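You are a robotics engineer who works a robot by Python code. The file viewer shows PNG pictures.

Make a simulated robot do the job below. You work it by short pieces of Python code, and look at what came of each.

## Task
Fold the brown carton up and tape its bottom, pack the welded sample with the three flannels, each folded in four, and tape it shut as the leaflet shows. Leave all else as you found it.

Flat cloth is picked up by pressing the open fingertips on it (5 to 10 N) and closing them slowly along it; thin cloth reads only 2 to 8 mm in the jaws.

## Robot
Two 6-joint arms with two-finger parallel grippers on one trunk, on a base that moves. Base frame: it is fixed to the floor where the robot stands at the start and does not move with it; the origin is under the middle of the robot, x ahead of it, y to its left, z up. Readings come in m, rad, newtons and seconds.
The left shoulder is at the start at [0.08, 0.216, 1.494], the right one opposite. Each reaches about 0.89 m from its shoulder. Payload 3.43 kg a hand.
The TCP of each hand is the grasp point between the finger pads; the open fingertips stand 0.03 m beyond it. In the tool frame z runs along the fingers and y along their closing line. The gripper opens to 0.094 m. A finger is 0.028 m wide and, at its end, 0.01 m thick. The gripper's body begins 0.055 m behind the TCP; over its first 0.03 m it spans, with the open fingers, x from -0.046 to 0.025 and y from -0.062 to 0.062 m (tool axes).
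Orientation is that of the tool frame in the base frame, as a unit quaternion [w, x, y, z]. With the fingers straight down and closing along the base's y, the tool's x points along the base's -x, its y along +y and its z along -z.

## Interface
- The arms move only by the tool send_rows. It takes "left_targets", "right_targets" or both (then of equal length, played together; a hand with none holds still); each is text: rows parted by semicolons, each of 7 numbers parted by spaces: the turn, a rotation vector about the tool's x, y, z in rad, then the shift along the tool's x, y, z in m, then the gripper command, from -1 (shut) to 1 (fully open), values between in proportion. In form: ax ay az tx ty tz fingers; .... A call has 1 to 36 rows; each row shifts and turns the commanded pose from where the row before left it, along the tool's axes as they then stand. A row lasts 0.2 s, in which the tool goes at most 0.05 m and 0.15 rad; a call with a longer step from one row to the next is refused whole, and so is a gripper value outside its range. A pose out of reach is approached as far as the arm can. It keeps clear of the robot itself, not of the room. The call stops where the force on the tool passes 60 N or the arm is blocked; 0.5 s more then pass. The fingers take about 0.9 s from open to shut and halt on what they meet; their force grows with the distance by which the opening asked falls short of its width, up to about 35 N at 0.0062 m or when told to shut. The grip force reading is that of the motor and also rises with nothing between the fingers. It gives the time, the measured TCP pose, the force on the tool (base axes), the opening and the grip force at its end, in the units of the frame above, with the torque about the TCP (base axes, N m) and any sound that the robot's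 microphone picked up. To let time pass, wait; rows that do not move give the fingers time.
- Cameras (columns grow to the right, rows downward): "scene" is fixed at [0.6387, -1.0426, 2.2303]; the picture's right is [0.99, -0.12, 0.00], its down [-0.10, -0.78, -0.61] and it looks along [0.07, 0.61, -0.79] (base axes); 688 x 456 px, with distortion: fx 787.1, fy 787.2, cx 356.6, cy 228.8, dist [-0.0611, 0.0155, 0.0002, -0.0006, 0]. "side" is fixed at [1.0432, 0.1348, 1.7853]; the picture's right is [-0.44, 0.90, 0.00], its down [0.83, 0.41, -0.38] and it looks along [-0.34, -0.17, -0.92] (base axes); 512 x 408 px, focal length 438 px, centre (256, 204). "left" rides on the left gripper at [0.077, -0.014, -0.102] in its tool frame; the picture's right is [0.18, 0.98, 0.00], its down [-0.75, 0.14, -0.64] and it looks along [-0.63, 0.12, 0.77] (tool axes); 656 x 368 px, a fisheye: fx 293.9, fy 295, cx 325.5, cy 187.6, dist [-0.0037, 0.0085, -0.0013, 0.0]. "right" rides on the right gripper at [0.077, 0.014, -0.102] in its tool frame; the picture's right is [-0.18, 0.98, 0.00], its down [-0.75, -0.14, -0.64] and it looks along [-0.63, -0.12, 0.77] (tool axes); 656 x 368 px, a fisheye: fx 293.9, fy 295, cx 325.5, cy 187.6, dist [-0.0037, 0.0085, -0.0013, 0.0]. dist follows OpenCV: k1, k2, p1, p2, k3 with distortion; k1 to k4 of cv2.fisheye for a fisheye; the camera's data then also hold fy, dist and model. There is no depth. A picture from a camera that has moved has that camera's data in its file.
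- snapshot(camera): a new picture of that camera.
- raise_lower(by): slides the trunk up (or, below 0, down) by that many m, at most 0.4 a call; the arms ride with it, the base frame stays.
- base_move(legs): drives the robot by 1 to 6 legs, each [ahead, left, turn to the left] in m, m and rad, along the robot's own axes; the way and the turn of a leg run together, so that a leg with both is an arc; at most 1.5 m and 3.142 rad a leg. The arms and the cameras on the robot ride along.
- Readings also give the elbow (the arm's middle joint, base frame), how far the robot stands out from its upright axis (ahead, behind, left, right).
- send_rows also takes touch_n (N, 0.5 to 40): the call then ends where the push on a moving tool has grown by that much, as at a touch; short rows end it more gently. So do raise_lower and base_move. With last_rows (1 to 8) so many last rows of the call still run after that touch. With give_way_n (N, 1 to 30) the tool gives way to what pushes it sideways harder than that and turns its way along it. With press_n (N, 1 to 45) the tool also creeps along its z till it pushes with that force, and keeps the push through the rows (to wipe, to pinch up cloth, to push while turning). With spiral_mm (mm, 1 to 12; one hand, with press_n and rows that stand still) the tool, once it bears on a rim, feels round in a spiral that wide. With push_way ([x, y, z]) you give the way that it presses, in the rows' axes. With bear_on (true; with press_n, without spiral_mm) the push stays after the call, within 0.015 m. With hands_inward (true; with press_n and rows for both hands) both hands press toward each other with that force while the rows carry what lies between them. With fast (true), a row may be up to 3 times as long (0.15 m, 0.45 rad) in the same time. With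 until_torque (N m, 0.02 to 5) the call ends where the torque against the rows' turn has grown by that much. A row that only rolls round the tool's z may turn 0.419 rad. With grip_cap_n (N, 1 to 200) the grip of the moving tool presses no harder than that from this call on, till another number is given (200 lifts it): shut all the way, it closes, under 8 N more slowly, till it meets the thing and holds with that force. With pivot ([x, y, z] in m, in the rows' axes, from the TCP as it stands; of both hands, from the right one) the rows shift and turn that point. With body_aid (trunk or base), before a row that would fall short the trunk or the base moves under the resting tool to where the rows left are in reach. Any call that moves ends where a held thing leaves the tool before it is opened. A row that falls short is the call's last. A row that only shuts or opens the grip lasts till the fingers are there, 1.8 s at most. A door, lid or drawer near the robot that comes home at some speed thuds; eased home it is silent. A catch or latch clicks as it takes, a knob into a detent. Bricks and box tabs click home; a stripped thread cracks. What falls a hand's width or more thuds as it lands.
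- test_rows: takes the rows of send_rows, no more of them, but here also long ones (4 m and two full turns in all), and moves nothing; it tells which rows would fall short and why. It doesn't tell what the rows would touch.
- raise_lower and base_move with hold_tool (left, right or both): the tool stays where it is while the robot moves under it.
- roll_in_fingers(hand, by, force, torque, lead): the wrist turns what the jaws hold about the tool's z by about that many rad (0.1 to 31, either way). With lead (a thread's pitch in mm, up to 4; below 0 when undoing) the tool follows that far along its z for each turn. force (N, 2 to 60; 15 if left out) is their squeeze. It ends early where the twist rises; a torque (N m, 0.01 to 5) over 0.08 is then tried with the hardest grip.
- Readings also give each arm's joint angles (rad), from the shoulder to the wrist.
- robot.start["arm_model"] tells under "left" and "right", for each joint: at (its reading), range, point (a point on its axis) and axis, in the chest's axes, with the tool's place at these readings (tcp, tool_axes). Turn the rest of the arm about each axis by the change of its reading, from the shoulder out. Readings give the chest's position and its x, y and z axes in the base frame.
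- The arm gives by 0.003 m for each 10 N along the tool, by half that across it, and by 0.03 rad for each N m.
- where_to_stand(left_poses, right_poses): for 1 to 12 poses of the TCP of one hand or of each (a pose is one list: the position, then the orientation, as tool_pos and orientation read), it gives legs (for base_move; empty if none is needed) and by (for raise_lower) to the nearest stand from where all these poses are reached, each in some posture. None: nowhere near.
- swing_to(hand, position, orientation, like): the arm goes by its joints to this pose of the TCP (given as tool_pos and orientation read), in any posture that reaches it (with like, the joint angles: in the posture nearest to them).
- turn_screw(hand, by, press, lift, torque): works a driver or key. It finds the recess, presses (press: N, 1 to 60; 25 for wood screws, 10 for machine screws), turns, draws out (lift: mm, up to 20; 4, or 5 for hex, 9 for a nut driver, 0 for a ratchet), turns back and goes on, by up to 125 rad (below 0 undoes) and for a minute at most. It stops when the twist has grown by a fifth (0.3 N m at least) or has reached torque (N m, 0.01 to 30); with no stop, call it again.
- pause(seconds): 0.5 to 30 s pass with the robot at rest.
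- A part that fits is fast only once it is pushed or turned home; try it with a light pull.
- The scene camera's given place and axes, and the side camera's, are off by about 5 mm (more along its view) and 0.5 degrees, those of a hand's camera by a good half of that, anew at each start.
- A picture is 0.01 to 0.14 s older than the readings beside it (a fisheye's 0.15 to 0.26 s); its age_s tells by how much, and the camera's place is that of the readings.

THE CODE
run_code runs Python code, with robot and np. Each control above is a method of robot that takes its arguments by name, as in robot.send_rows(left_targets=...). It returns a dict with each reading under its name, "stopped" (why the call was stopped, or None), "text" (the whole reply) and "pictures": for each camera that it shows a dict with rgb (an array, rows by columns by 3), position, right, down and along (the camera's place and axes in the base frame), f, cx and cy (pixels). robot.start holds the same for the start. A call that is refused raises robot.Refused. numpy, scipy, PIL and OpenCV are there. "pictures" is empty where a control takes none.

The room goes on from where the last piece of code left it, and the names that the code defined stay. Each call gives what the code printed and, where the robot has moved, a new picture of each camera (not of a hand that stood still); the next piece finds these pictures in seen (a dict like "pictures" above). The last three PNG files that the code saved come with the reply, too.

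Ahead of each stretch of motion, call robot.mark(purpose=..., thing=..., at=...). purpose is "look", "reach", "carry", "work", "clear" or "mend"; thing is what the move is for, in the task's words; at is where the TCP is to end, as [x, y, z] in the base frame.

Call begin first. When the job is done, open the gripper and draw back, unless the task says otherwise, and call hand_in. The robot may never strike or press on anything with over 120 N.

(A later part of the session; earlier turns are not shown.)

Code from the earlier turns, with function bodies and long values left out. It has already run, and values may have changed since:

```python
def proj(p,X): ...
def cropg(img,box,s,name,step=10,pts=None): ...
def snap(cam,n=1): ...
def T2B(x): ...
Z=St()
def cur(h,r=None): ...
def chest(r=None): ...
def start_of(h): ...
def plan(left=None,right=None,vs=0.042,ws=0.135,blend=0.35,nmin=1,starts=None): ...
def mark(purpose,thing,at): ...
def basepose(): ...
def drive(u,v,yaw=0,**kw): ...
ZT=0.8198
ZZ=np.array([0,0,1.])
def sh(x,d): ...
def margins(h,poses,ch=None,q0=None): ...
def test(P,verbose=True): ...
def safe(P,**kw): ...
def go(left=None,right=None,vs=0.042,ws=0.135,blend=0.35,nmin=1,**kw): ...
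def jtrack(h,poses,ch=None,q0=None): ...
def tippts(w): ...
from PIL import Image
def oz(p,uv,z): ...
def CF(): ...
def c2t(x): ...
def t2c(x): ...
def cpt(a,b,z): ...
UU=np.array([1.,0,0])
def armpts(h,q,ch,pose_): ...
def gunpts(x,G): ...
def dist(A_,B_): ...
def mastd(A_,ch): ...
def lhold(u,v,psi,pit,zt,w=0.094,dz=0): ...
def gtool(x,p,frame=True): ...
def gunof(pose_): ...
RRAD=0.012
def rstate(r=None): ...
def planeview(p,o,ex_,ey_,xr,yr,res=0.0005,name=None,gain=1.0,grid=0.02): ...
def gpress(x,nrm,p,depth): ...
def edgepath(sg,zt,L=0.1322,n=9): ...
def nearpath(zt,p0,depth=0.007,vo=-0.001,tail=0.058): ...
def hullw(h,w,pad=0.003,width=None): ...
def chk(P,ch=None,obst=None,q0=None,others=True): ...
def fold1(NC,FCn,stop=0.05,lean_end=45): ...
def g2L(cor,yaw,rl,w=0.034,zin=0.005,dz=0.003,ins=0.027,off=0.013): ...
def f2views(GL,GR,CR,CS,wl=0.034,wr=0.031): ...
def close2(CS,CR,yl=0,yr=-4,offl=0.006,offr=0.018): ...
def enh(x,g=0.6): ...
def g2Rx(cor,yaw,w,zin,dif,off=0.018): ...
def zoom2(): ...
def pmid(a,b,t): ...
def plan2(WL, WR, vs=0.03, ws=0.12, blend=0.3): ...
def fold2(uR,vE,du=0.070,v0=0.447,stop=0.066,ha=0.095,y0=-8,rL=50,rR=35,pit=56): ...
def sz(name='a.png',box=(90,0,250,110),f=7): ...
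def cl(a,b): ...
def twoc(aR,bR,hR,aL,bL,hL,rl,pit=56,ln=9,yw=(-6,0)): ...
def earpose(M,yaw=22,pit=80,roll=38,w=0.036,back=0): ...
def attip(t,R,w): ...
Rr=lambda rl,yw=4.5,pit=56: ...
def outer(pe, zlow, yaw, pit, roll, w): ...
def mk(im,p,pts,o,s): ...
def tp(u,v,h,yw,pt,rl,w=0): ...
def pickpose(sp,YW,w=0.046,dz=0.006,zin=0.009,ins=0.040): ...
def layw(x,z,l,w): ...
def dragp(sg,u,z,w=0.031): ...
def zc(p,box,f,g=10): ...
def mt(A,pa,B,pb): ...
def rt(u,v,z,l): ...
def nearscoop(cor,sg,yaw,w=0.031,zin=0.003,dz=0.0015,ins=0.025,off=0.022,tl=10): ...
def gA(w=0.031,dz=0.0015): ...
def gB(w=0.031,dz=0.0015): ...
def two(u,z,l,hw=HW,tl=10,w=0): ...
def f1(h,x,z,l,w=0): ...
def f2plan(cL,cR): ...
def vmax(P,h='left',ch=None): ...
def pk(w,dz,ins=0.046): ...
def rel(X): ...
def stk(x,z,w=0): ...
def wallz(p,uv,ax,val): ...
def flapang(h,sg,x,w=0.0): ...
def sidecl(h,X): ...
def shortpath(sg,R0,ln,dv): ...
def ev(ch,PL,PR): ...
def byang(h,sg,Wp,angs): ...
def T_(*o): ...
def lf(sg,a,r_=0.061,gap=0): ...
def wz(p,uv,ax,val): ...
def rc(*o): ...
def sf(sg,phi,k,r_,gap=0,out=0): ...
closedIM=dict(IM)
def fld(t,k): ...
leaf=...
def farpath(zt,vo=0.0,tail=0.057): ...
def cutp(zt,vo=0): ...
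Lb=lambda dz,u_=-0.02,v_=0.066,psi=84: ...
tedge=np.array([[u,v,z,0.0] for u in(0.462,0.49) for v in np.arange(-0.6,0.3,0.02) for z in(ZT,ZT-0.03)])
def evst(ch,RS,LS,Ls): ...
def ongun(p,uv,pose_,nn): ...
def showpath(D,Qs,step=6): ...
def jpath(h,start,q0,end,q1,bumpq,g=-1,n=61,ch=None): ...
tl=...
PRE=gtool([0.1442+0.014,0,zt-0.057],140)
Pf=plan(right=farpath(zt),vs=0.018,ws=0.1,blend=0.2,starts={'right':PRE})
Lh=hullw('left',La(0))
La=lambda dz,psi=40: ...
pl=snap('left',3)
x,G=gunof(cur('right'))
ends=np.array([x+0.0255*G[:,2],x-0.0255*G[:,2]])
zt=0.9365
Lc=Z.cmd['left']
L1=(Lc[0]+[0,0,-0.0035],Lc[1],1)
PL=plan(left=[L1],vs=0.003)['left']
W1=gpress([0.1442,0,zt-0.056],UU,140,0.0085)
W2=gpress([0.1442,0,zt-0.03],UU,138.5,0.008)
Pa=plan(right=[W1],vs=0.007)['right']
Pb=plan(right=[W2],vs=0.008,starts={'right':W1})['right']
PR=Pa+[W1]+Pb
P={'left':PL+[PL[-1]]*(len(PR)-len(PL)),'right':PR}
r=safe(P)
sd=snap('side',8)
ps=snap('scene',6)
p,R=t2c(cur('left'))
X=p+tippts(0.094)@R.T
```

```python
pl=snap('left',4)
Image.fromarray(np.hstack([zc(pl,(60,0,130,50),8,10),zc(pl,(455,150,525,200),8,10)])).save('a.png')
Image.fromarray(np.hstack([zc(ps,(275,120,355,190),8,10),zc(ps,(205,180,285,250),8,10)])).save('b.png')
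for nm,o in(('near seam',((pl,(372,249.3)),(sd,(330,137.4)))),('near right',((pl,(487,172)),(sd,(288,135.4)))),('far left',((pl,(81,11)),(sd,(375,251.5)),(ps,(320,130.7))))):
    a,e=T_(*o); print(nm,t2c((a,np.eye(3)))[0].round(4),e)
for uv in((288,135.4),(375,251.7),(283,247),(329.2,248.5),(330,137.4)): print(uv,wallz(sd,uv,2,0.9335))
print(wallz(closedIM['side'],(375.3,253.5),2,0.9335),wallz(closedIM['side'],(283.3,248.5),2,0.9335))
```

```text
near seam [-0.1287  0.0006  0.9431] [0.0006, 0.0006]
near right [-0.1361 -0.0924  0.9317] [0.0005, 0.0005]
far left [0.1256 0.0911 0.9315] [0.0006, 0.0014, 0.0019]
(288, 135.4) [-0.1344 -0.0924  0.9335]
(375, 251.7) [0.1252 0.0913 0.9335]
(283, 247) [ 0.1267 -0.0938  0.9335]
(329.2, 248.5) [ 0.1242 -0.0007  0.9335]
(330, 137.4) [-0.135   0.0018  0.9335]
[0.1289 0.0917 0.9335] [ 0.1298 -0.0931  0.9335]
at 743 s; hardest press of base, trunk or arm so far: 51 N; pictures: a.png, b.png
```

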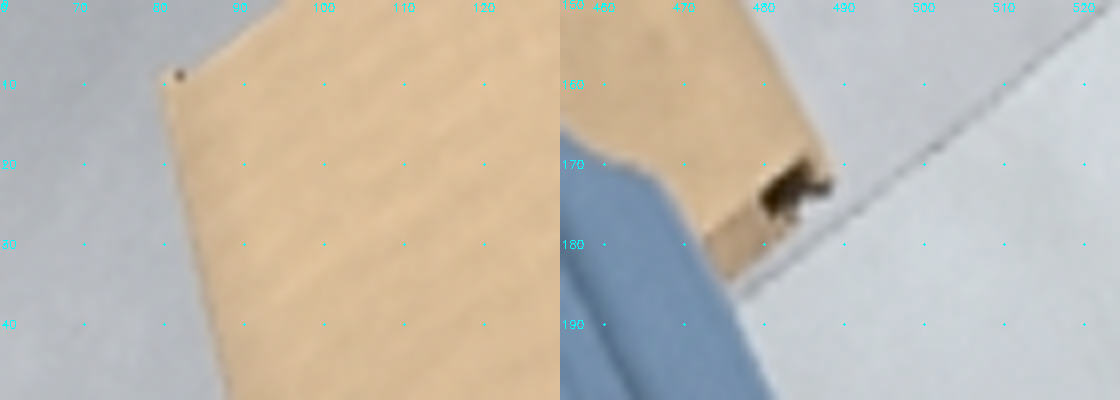

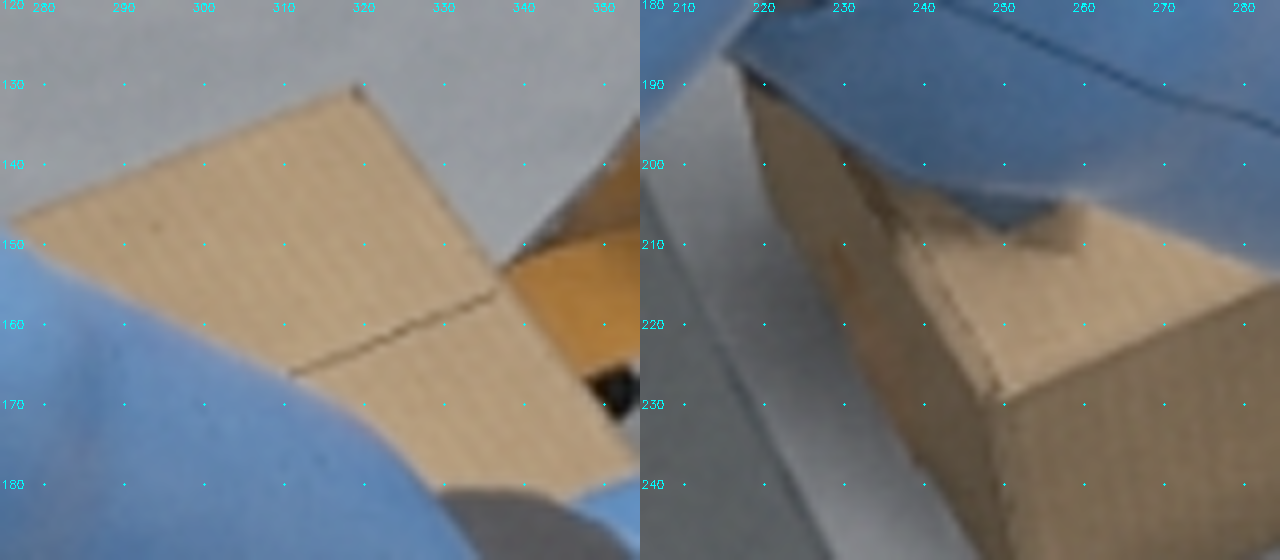

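```python
CC=cpt(-0.004,0.0,0)[:2]; CY=1.95; Q=CF()[0]; zt=0.9337
E=edgepath(1,zt)
Wp=[gpress([0.1442,0,zt-0.016],UU,136,0.005)]+[gpress(x,nr,p_,d_) for (x,nr),p_,d_ in zip(E,np.linspace(131,72,len(E)),np.linspace(0.005,0.003,len(E)))]+[gpress([0.078,0,zt+RRAD],ZZ,61,0.003)]
PR=plan(right=Wp,vs=0.018,ws=0.1,blend=0.2)['right']; print(len(PR),margins('right',PR))
Lc=Z.cmd['left']; PL=plan(left=[(Lc[0]+[0,0,-0.002],Lc[1],1)],vs=0.002)['left']; PL=PL+[PL[-1]]*(len(PR)-len(PL))
Lh=hullw('left',PL[-1]); print('gun to left hand',min(dist(gunpts(*gunof(w)),Lh) for w in PR))
mark('work','tape on the carton top',Wp[-1][0])
r=safe({'left':PL,'right':PR}); rstate()
sd=snap('side',10); ps=snap('scene',6); pl=snap('left',3)
planeview(sd,cpt(0.1325,0,zt),Q[:,1],ZZ,(-0.11,0.12),(-0.13,0.03),0.0003,'a.png',2.0,0.02)
planeview(sd,cpt(0,0,zt),Q[:,1],Q[:,0],(-0.12,0.12),(-0.16,0.17),0.0004,'b.png',1.3,0.02);
p,R=t2c(cur('left')); X=p+tippts(0.094)@R.T; print(X[X[:,2]<X[:,2].min()+0.002].round(4))
```

```text
22 mar [1.45 0.7  0.14 0.99 0.42 0.68]  min|q6| 1.24 maxdq 0.10 Dmax 0.615 end [ 0.22 -0.46  2.42 -1.87  1.24  1.35]
gun to left hand 0.02111344887911479
t=748.2 stopped=None
 l p=[ 0.5472 -0.114   0.9647] F=[-0.2  0.4 12.8] T=[-0.12 -0.18  0.1 ] gap=0.0941 fg=0.1 q=[-0.55 -0.3   2.21  0.48 -1.26  2.49] dev=[-1.9  0.5  5.6] 0.016
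 r p=[ 0.6059 -0.1298  1.116 ] F=[1.2 0.4 3.5] T=[-0.06 -0.23  0.2 ] gap=0.0262 fg=35.3 q=[ 0.22 -0.46  2.43 -1.87  1.24  1.34] dev=[-2.  -0.4  2.3] 0.012
 left joints allow a turn about the tool's z of: [5.411, -0.524] | right joints allow a turn about the tool's z of: [1.571, -4.363] | heard: rip, rip, rip | hardest press of base, trunk or arm so far: 51 N | stops so far: 2, the hardest at 78 N
 roller [ 0.0781 -0.0004  0.9462] pitch 60.3 Fc [1.2 0.4 3.5] Tc [-0.07 -0.23  0.2 ] | left Fc [-0.2  0.4 12.8]
[[-0.042   0.0366  0.9338]
 [-0.0391  0.0407  0.9342]
 [-0.1029 -0.0376  0.9337]
 [-0.1064 -0.0412  0.934 ]]
at 748 s; hardest press of base, trunk or arm so far: 51 N; pictures: scene, right, side, a.png, b.png
```

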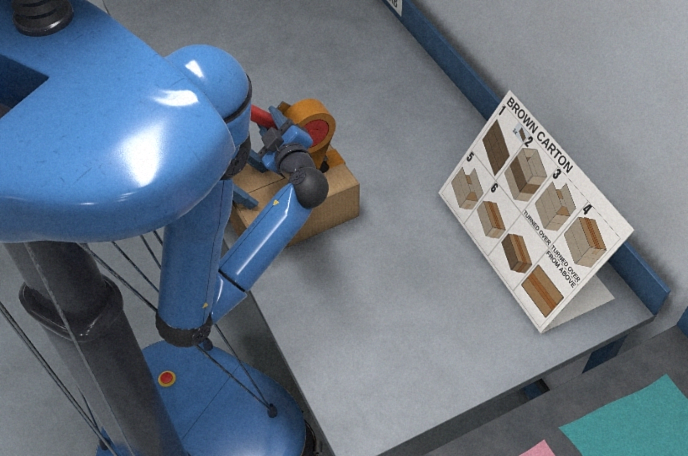

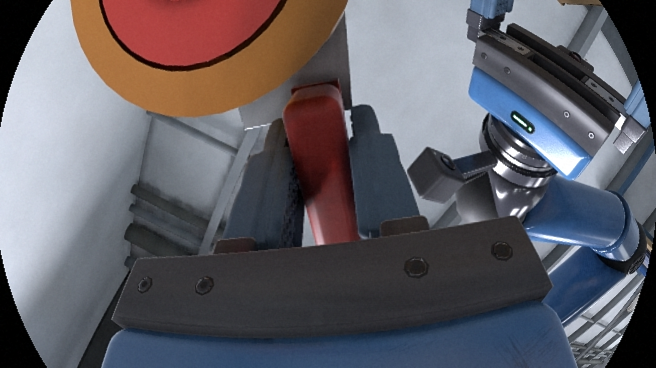

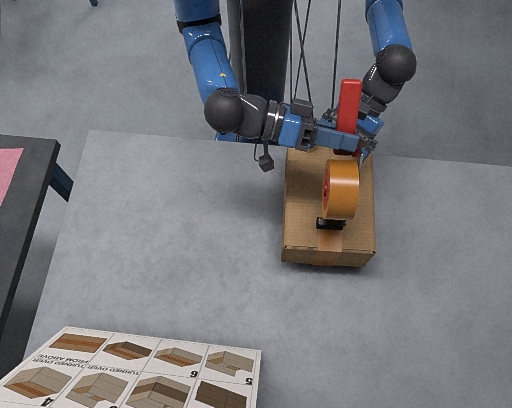

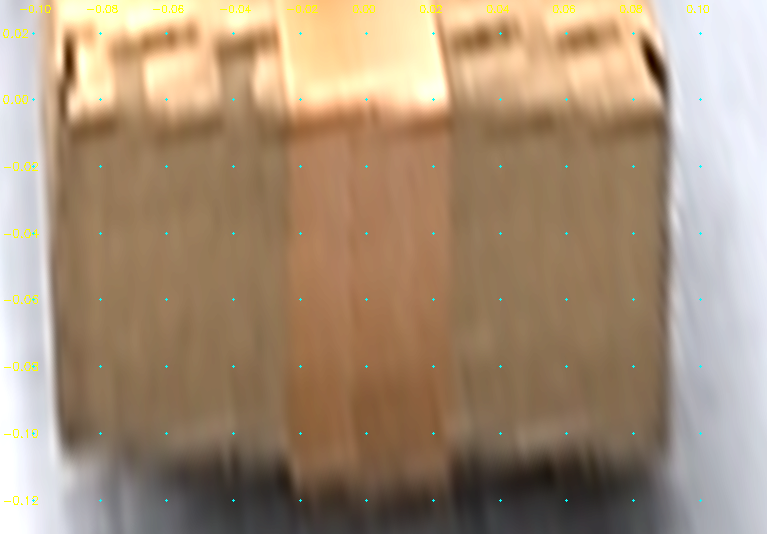

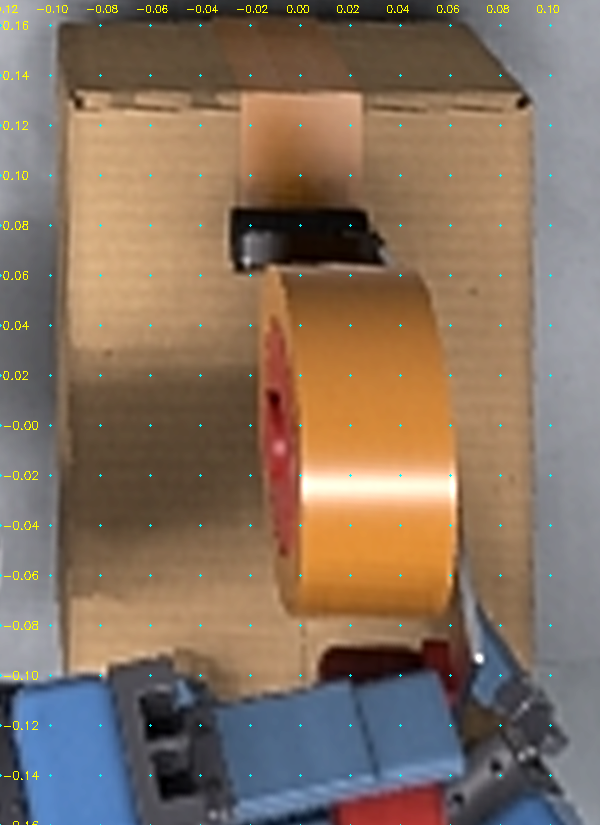

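```python
Lb=lambda dz,u_=-0.025,v_=0.067,psi=81:c2t(lhold(u_,v_,psi,45,zt,dz=dz))
p0,R0=cur('left')
Wl=[(p0+[0,0.003,0.012],R0,1),Lb(0.014,-0.06,0.05,60),Lb(0.012),Lb(-0.0075)]
P=plan(left=Wl,vs=0.02,ws=0.12); print(len(P['left']),margins('left',P['left']))
gp=gunpts(*gunof(cur('right'))); print([round(float(dist(gp,hullw('left',w))),3) for w in P['left']])
H_=(hullw('left',P['left'][-1])[:,:3]-CF()[1])@Q; print('hand ymin',H_[:,1].min())
mark('work','carton',Wl[-1][0])
r=safe(P); rstate()
c,C=chest()
def cutpath(zt,vo=0):
    return [gpress([-0.1442,vo,zt-z_],-UU,p_,d_) for p_,z_,d_ in((-5,0.056,0.003),(18,0.052,0.0015),(40,0.045,0.001),(58,0.039,0.001))]
for back in(0.17,0.18,0.19):
    ch=(c-Q[:,0]*back,C); st=sh(cur('right'),-Q[:,0]*back)+(-1,)
    Pn=plan(right=nearpath(zt,60,vo=0)+cutpath(zt)+[gpress([-0.1442,0,zt-0.036],-UU,66,0.004)],vs=0.02,ws=0.11,blend=0.2,starts={'right':st})['right']
    qq=jtrack('right',Pn,ch); md=min(mastd(np.vstack([armpts('right',q,ch,w)[8:],gunpts(*gunof(w))]),ch) for q,w in zip(qq,Pn))
    print(back,margins('right',Pn,ch),'mast %.3f'%md,'table',min(dist(np.vstack([gunpts(*gunof(w)),hullw('right',w)]),tedge) for w in Pn).round(3)); print('   ',margins('left',[cur('left')],ch))
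```

```text
10 mar [1.32 0.86 0.33 2.02 0.1  0.51]  min|q6| 1.28 maxdq 0.16 Dmax 0.497 end [-0.23  0.14  1.74  0.83 -1.88  1.7 ]
[0.021, 0.024, 0.026, 0.031, 0.035, 0.037, 0.036, 0.035, 0.038, 0.039]
hand ymin 0.039502942461190724
t=750.4 stopped=None
 l p=[ 0.598  -0.04    0.9649] F=[-0.3  1.4 21.1] T=[-0.24  0.21  0.2 ] gap=0.0941 fg=0.0 q=[-0.22  0.14  1.75  0.84 -1.9   1.71] dev=[-1.6  0.9  7.6] 0.011
 left joints allow a turn about the tool's z of: [4.712, -1.222] | hardest press of base, trunk or arm so far: 51 N | stops so far: 2, the hardest at 78 N
 roller [ 0.0776 -0.0001  0.9463] pitch 60.3 Fc [1.7 0.1 3.7] Tc [-0.25 -0.35  0.28] | left Fc [-0.3  1.4 21.1]
0.17 mar [1.14 0.34 0.14 1.   0.79 1.24]  min|q6| 0.39 maxdq 0.41 Dmax 0.618 end [ 0.16 -0.56  2.36 -1.84  1.16  1.28] mast 0.030 table 0.016
    mar [1.55 1.52 0.94 2.06 0.36 1.43]  min|q6| 1.65 maxdq 0.00 Dmax 0.635 end [-0.31  0.64  0.98  0.8  -1.65  1.57]
0.18 mar [1.29 0.36 0.14 1.   0.79 1.32]  min|q6| 0.48 maxdq 0.32 Dmax 0.616 end [ 0.18 -0.53  2.35 -1.83  1.18  1.29] mast 0.040 table 0.015
    mar [1.55 1.48 0.87 2.07 0.39 1.45]  min|q6| 1.62 maxdq 0.00 Dmax 0.644 end [-0.32  0.68  0.9   0.8  -1.62  1.55]
0.19 mar [1.42 0.38 0.15 1.   0.79 1.4 ]  min|q6| 0.57 maxdq 0.27 Dmax 0.612 end [ 0.2  -0.5   2.33 -1.83  1.21  1.3 ] mast 0.042 table 0.016
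    mar [1.55 1.44 0.79 2.07 0.41 1.48]  min|q6| 1.59 maxdq 0.00 Dmax 0.653 end [-0.32  0.73  0.82  0.8  -1.59  1.52]
at 750 s; hardest press of base, trunk or arm so far: 51 N; pictures: scene, left, side
```

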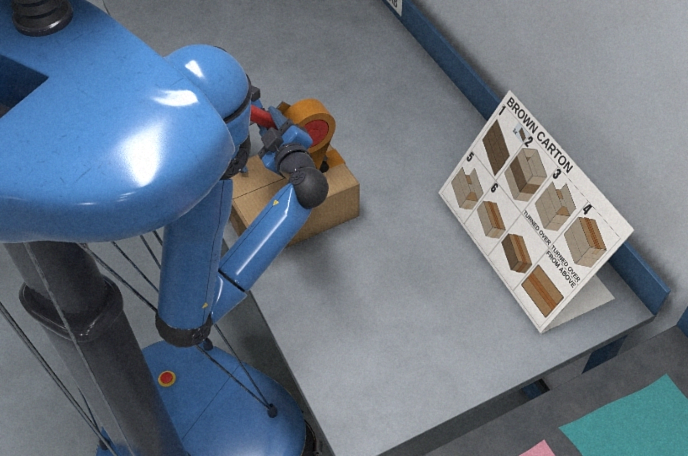

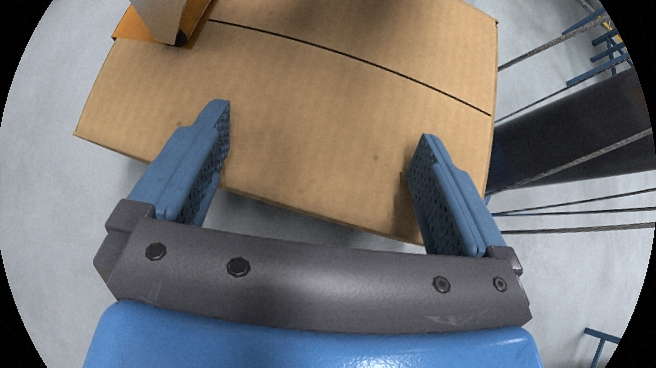

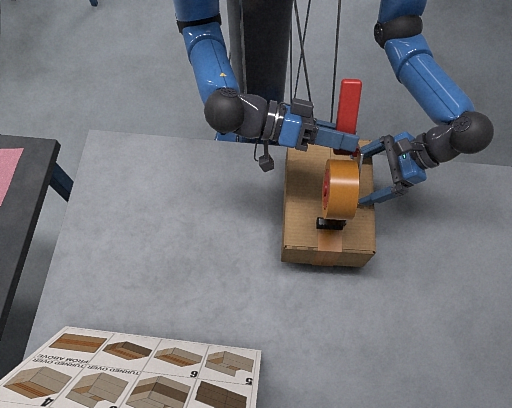

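```python
bp,by=basepose(); d=-Q[:,0]*0.186
mark('work','tape on the carton top',cur('right')[0]+d)
l0=cur('left'); hid={h:Z.cmd[h][0]-cur(h)[0] for h in Z.cmd}; hidR={h:cur(h)[1].T@Z.cmd[h][1] for h in Z.cmd}
r=drive(bp[0]+d[0],bp[1]+d[1],by,hold_tool='left'); rstate(); print((cur('left')[0]-l0[0]).round(4),hid)
sd=snap('side',8); pl=snap('left',3); ps=snap('scene',5)
planeview(sd,cpt(0,0,zt),Q[:,1],Q[:,0],(-0.12,0.12),(-0.16,0.17),0.0004,'b.png',1.3,0.02);
planeview(pl,cpt(0,0,zt),Q[:,1],Q[:,0],(-0.12,0.12),(-0.16,0.17),0.0004,'a.png',1.0,0.02);
```

```text
t=754.8 stopped=None
 l p=[ 0.5989 -0.0422  0.965 ] F=[-0.3  1.1 15.3] T=[-0.45  0.11  0.  ] gap=0.0941 fg=0.1 q=[-0.32  0.71  0.86  0.8  -1.61  1.54]
 r p=[ 0.4196 -0.1384  1.1164] F=[-0.4  0.3  4.1] T=[-0.04 -0.21 -0.1 ] gap=0.0262 fg=35.0 q=[ 0.22 -0.46  2.43 -1.87  1.24  1.35]
 heard: rip, rip, rip | hardest press of base, trunk or arm so far: 51 N | stops so far: 2, the hardest at 78 N
base (array([ 0.0518, -0.2575]), np.float64(0.5525119296270822)) [ 0.0501 -0.2584  1.395 ]
 roller [-0.1089 -0.003   0.9463] pitch 60.5 Fc [-0.4  0.3  4.1] Tc [-0.05 -0.21 -0.1 ] | left Fc [-0.3  1.1 15.3]
[ 0.0009 -0.0022  0.0001] {'left': array([ 0.0016, -0.0009, -0.0076]), 'right': array([ 0.0026,  0.0007, -0.0023])}
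at 755 s; hardest press of base, trunk or arm so far: 51 N; pictures: scene, right, side, b.png, a.png
```

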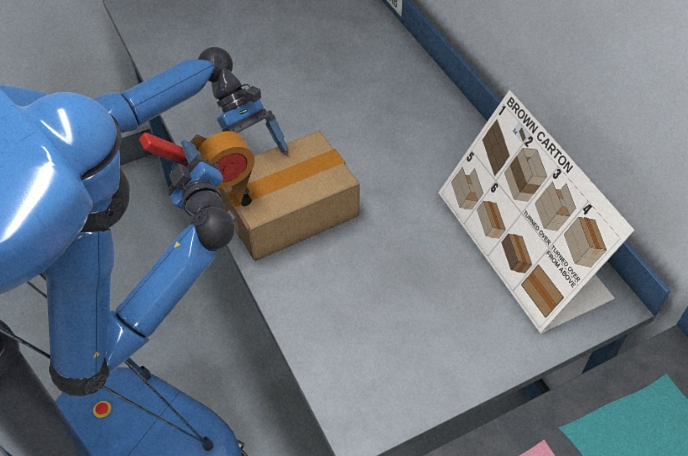

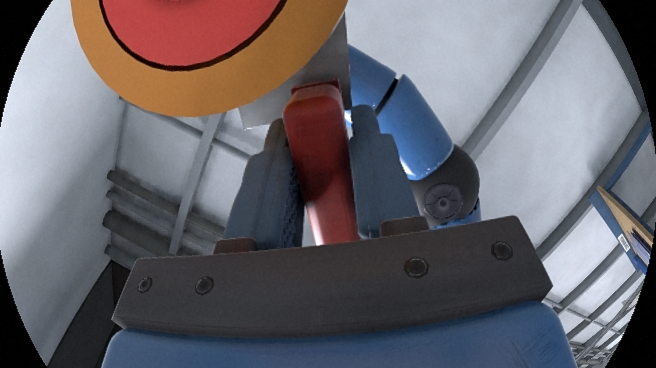

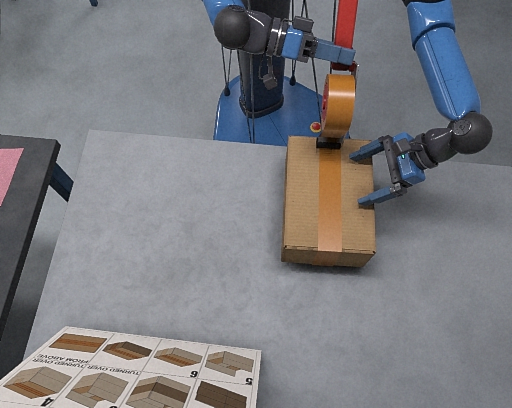

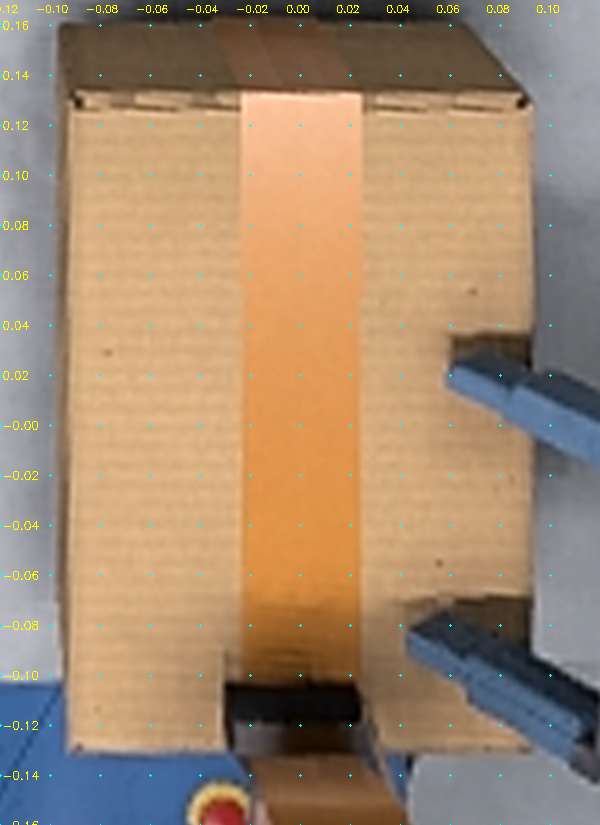

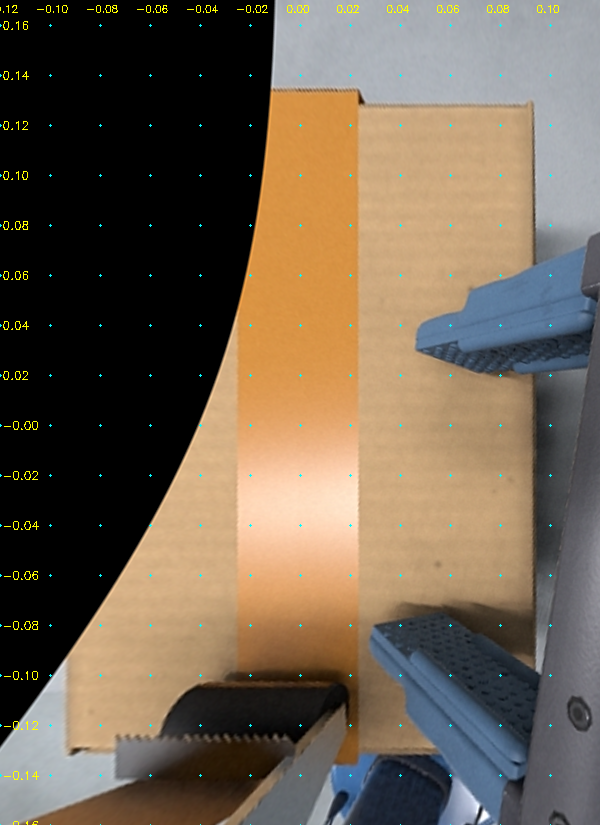

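```python
for h in('left','right'): Z.cmd[h]=(cur(h)[0]+hid[h],cur(h)[1]@hidR[h])
Wp=nearpath(zt,60,depth=0.007,vo=0.0,tail=0.057)
PR=plan(right=Wp,vs=0.02,ws=0.105,blend=0.2)['right']; print(len(PR),margins('right',PR))
Lc=Z.cmd['left']; PL=plan(left=[(Lc[0]+[0,0,-0.002],Lc[1],1)],vs=0.002)['left']; PL=PL+[PL[-1]]*(len(PR)-len(PL))
print('gun to left hand',min(dist(gunpts(*gunof(w)),hullw('left',PL[-1])) for w in PR))
mark('work','tape on the carton top',Wp[-1][0])
r=safe({'left':PL,'right':PR}); rstate()
sd=snap('side',8); pl=snap('left',3); ps=snap('scene',8)
cropg(np.clip(ps['rgb']*1.4,0,255).astype(np.uint8),(160,150,320,300),7,'a.png',10)
planeview(sd,cpt(0,0,zt),Q[:,1],Q[:,0],(-0.12,0.12),(-0.18,0.17),0.0004,'b.png',1.3,0.02);
```

```text
21 mar [1.39 0.38 0.15 0.99 0.78 1.33]  min|q6| 0.53 maxdq 0.27 Dmax 0.622 end [-0.25 -0.37  1.08 -0.74  1.11 -1.67]
gun to left hand 0.021890851660834085
t=759.4 stopped=None
 l p=[ 0.5997 -0.0413  0.9652] F=[-0.1  0.6  5.8] T=[-0.26  0.11  0.03] gap=0.0941 fg=0.0 q=[-0.32  0.71  0.86  0.8  -1.61  1.53] dev=[-0.8  1.8  9.8] 0.017
 r p=[ 0.3112 -0.1393  0.7983] F=[-2.1  1.3 -1.6] T=[-0.21  0.18  0.21] gap=0.0262 fg=34.8 q=[-0.26 -0.38  1.08 -0.74  1.11 -1.67] dev=[ 0.7  0.2 -0.5] 0.004
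 left joints allow a turn about the tool's z of: [4.538, -1.396] | right joints allow a turn about the tool's z of: [4.538, -1.222] | heard: rip, rip, snap, rip | hardest press of base, trunk or arm so far: 51 N | stops so far: 2, the hardest at 78 N
 roller [-0.1363  0.0004  0.8757] pitch -21.9 Fc [-2.   1.4 -1.6] Tc [-0.2   0.19  0.21] | left Fc [-0.1  0.6  5.8]
at 759 s; hardest press of base, trunk or arm so far: 51 N; pictures: scene, right, side, a.png, b.png
```

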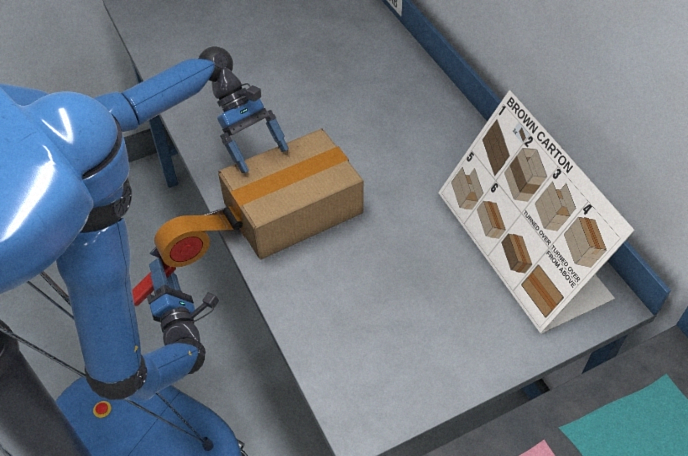

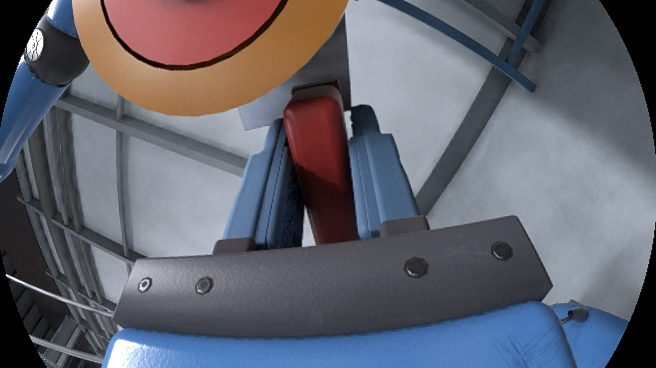

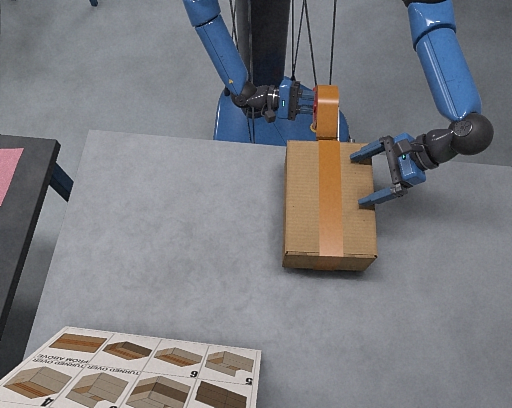

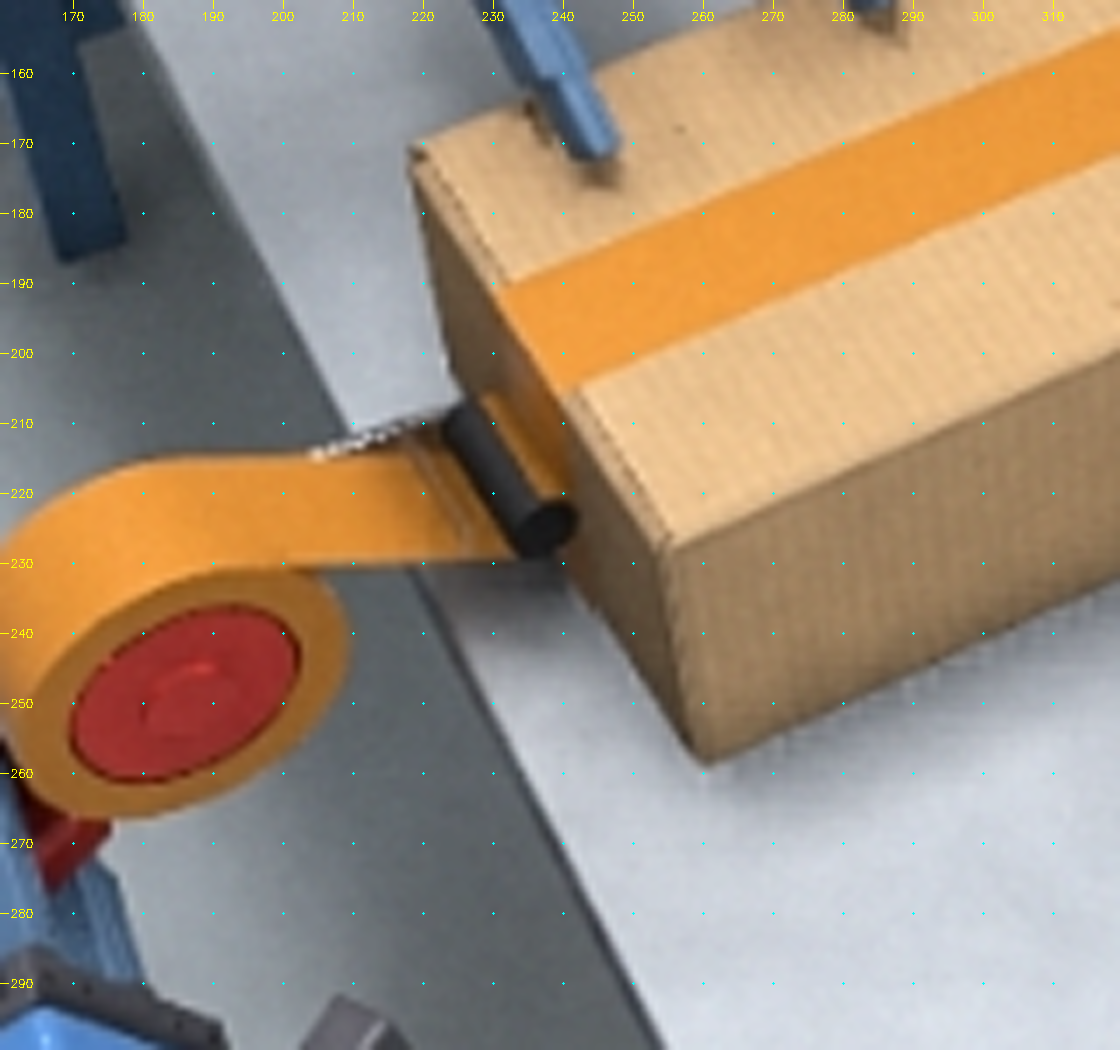

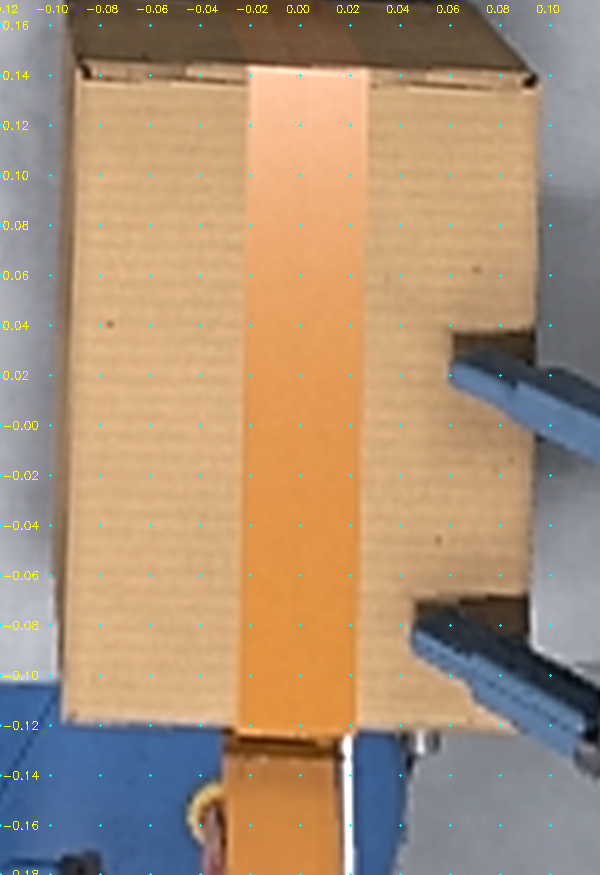

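```python
ps=snap('scene',24); sd=snap('side',12); pl=snap('left',6)
Image.fromarray(np.clip(zc(ps,(212,178,262,240),18,5).astype(float)*1.7,0,255).astype(np.uint8)).save('a.png')
Image.fromarray(np.clip(zc(sd,(305,115,355,160),20,5).astype(float)*1.3,0,255).astype(np.uint8)).save('b.png')
Image.fromarray(zc(pl,(420,20,620,200),5,20)).save('c.png')
print(Z.r['text'][-420:])
K=np.array([oz(sd,uv,zt-0.001) for uv in[(287.3,140.5),(375.8,256.2),(283.2,252)]]); print([t2c((k,np.eye(3)))[0].round(4) for k in K])
```

```text
a turn about the tool's z of: [4.538, -1.222]
trunk travel left (down, up): [-0.727, 0.113]
robot x, y, heading: [0.1382, -0.2234, 0.908]
stands out: [0.69, 0.4, 0.32, 0.35]
chest position: [0.1377, -0.224, 1.3949]
chest axes: [[0.6161, 0.7877, 0.0006], [-0.7877, 0.6161, -0.0003], [-0.0006, -0.0003, 1.0]]
heard: rip, rip, snap, rip
hardest press of base, trunk or arm so far: 51 N
stops so far: 2, the hardest at 78 N
[array([-0.1172, -0.094 ,  0.9327]), array([0.1378, 0.0933, 0.9327]), array([ 0.1413, -0.0923,  0.9327])]
at 759 s; hardest press of base, trunk or arm so far: 51 N; pictures: a.png, b.png, c.png
```

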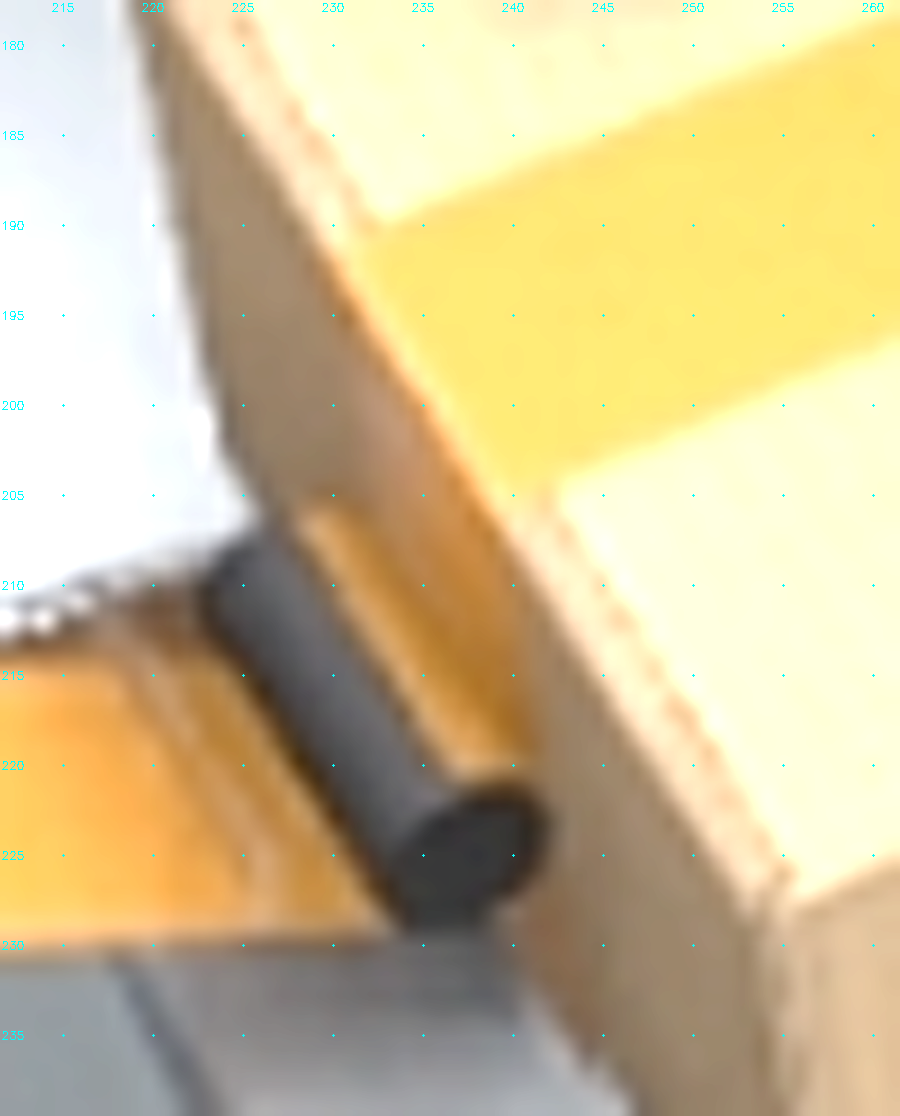

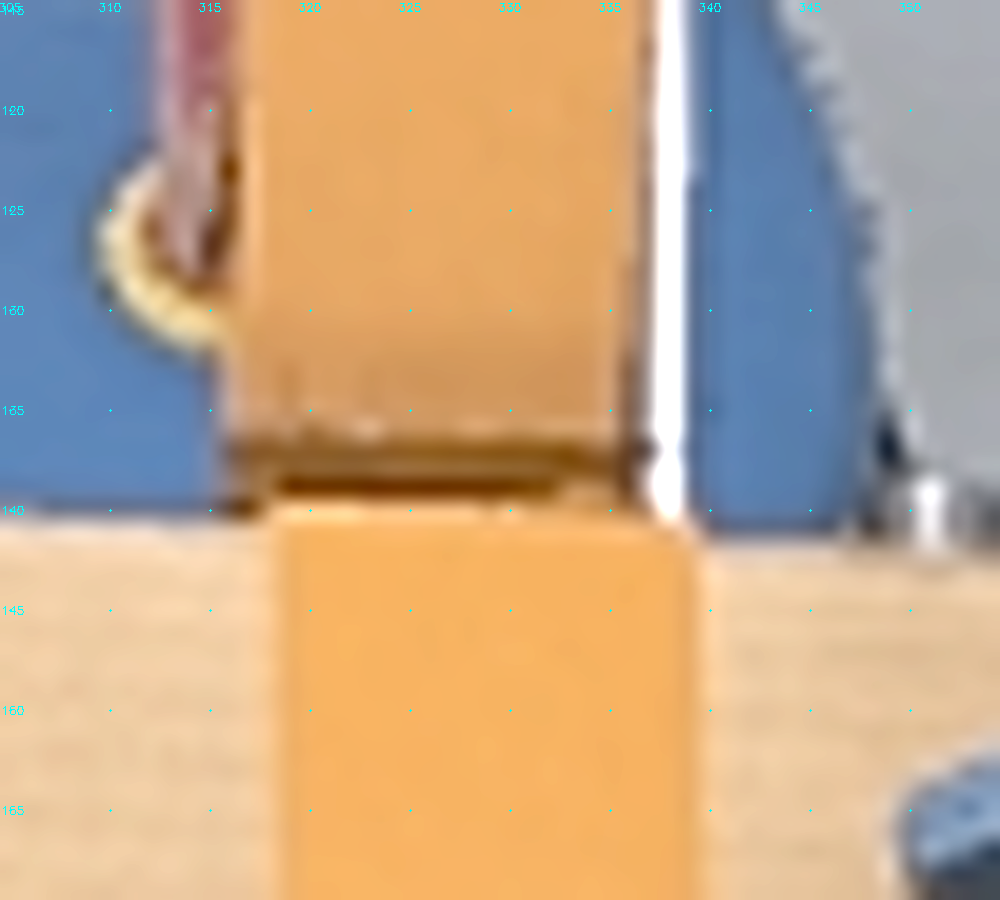

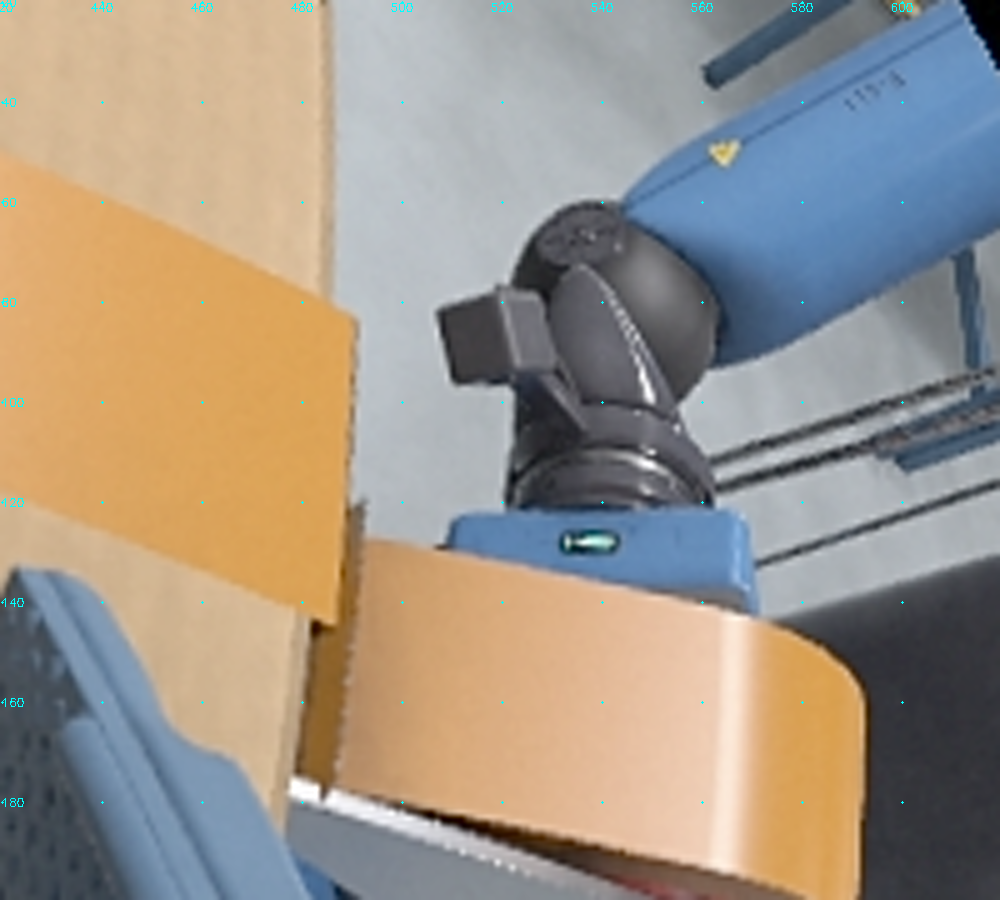

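```python
CC=cpt(0.010,0.001,0)[:2]; CY=2.85; Q=CF()[0]; rstate()
Z.cmd['right']=cur('right')
Lc=Z.cmd['left']; PL=plan(left=[(Lc[0]+[0,0,-0.0055],Lc[1],1)],vs=0.003)['left']
Wp=[gpress([-0.1442,0,zt-0.0565],-UU,-20,0.0045),gpress([-0.1442,0,zt-0.048],-UU,-8,0.005),gpress([-0.1442,0,zt-0.041],-UU,10,0.0045),gpress([-0.1442,0,zt-0.038],-UU,32,0.003)]
PR=plan(right=Wp,vs=0.02,ws=0.085,blend=0.3)['right']; print(len(PL),len(PR),margins('right',PR))
P={'left':PL+[PL[-1]]*(len(PR)+1-len(PL)),'right':[start_of('right')]+PR}
mark('work','tape on the carton top',Wp[-1][0])
r=safe(P); rstate()
ps=snap('scene',16); sd=snap('side',6); pl=snap('left',4)
Image.fromarray(np.clip(zc(ps,(190,165,275,250),12,5).astype(float)*1.4,0,255).astype(np.uint8)).save('a.png')
Image.fromarray(zc(pl,(420,0,620,200),5,20)).save('c.png')
planeview(sd,cpt(0,0,zt),Q[:,1],Q[:,0],(-0.12,0.12),(-0.18,0.17),0.0005,'b.png',1.3,0.02);
```

```text
roller [-0.1463  0.0017  0.8757] pitch -21.9 Fc [-2.   1.4 -1.6] Tc [-0.2   0.19  0.21] | left Fc [-0.1  0.6  5.8]
2 13 mar [1.58 0.42 0.44 1.37 0.88 1.42]  min|q6| 0.74 maxdq 0.20 Dmax 0.616 end [-0.08 -0.74  2.13 -1.49  0.82  0.19]
t=763.3 stopped=None
 l p=[ 0.6008 -0.0409  0.9649] F=[-0.5  0.2 14.8] T=[-0.44  0.07  0.15] gap=0.0941 fg=0.1 q=[-0.31  0.72  0.84  0.8  -1.6   1.52] dev=[ 0.3  2.2 15. ] 0.021
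 r p=[ 0.3284 -0.1422  0.9975] F=[-0.7 -0.3 -2.7] T=[-0.08  0.54 -0.21] gap=0.0262 fg=35.1 q=[-0.09 -0.73  2.13 -1.48  0.83  0.19] dev=[-0.3  0.6  0.5] 0.008
 left joints allow a turn about the tool's z of: [4.538, -1.396] | right joints allow a turn about the tool's z of: [2.793, -3.142] | heard: snap, rip | hardest press of base, trunk or arm so far: 51 N | stops so far: 2, the hardest at 78 N
 roller [-0.1413  0.0018  0.8965] pitch 31.9 Fc [-0.7 -0.2 -2.7] Tc [-0.05  0.54 -0.21] | left Fc [-0.5  0.2 14.8]
at 763 s; hardest press of base, trunk or arm so far: 51 N; pictures: scene, right, side, a.png, c.png, b.png
```

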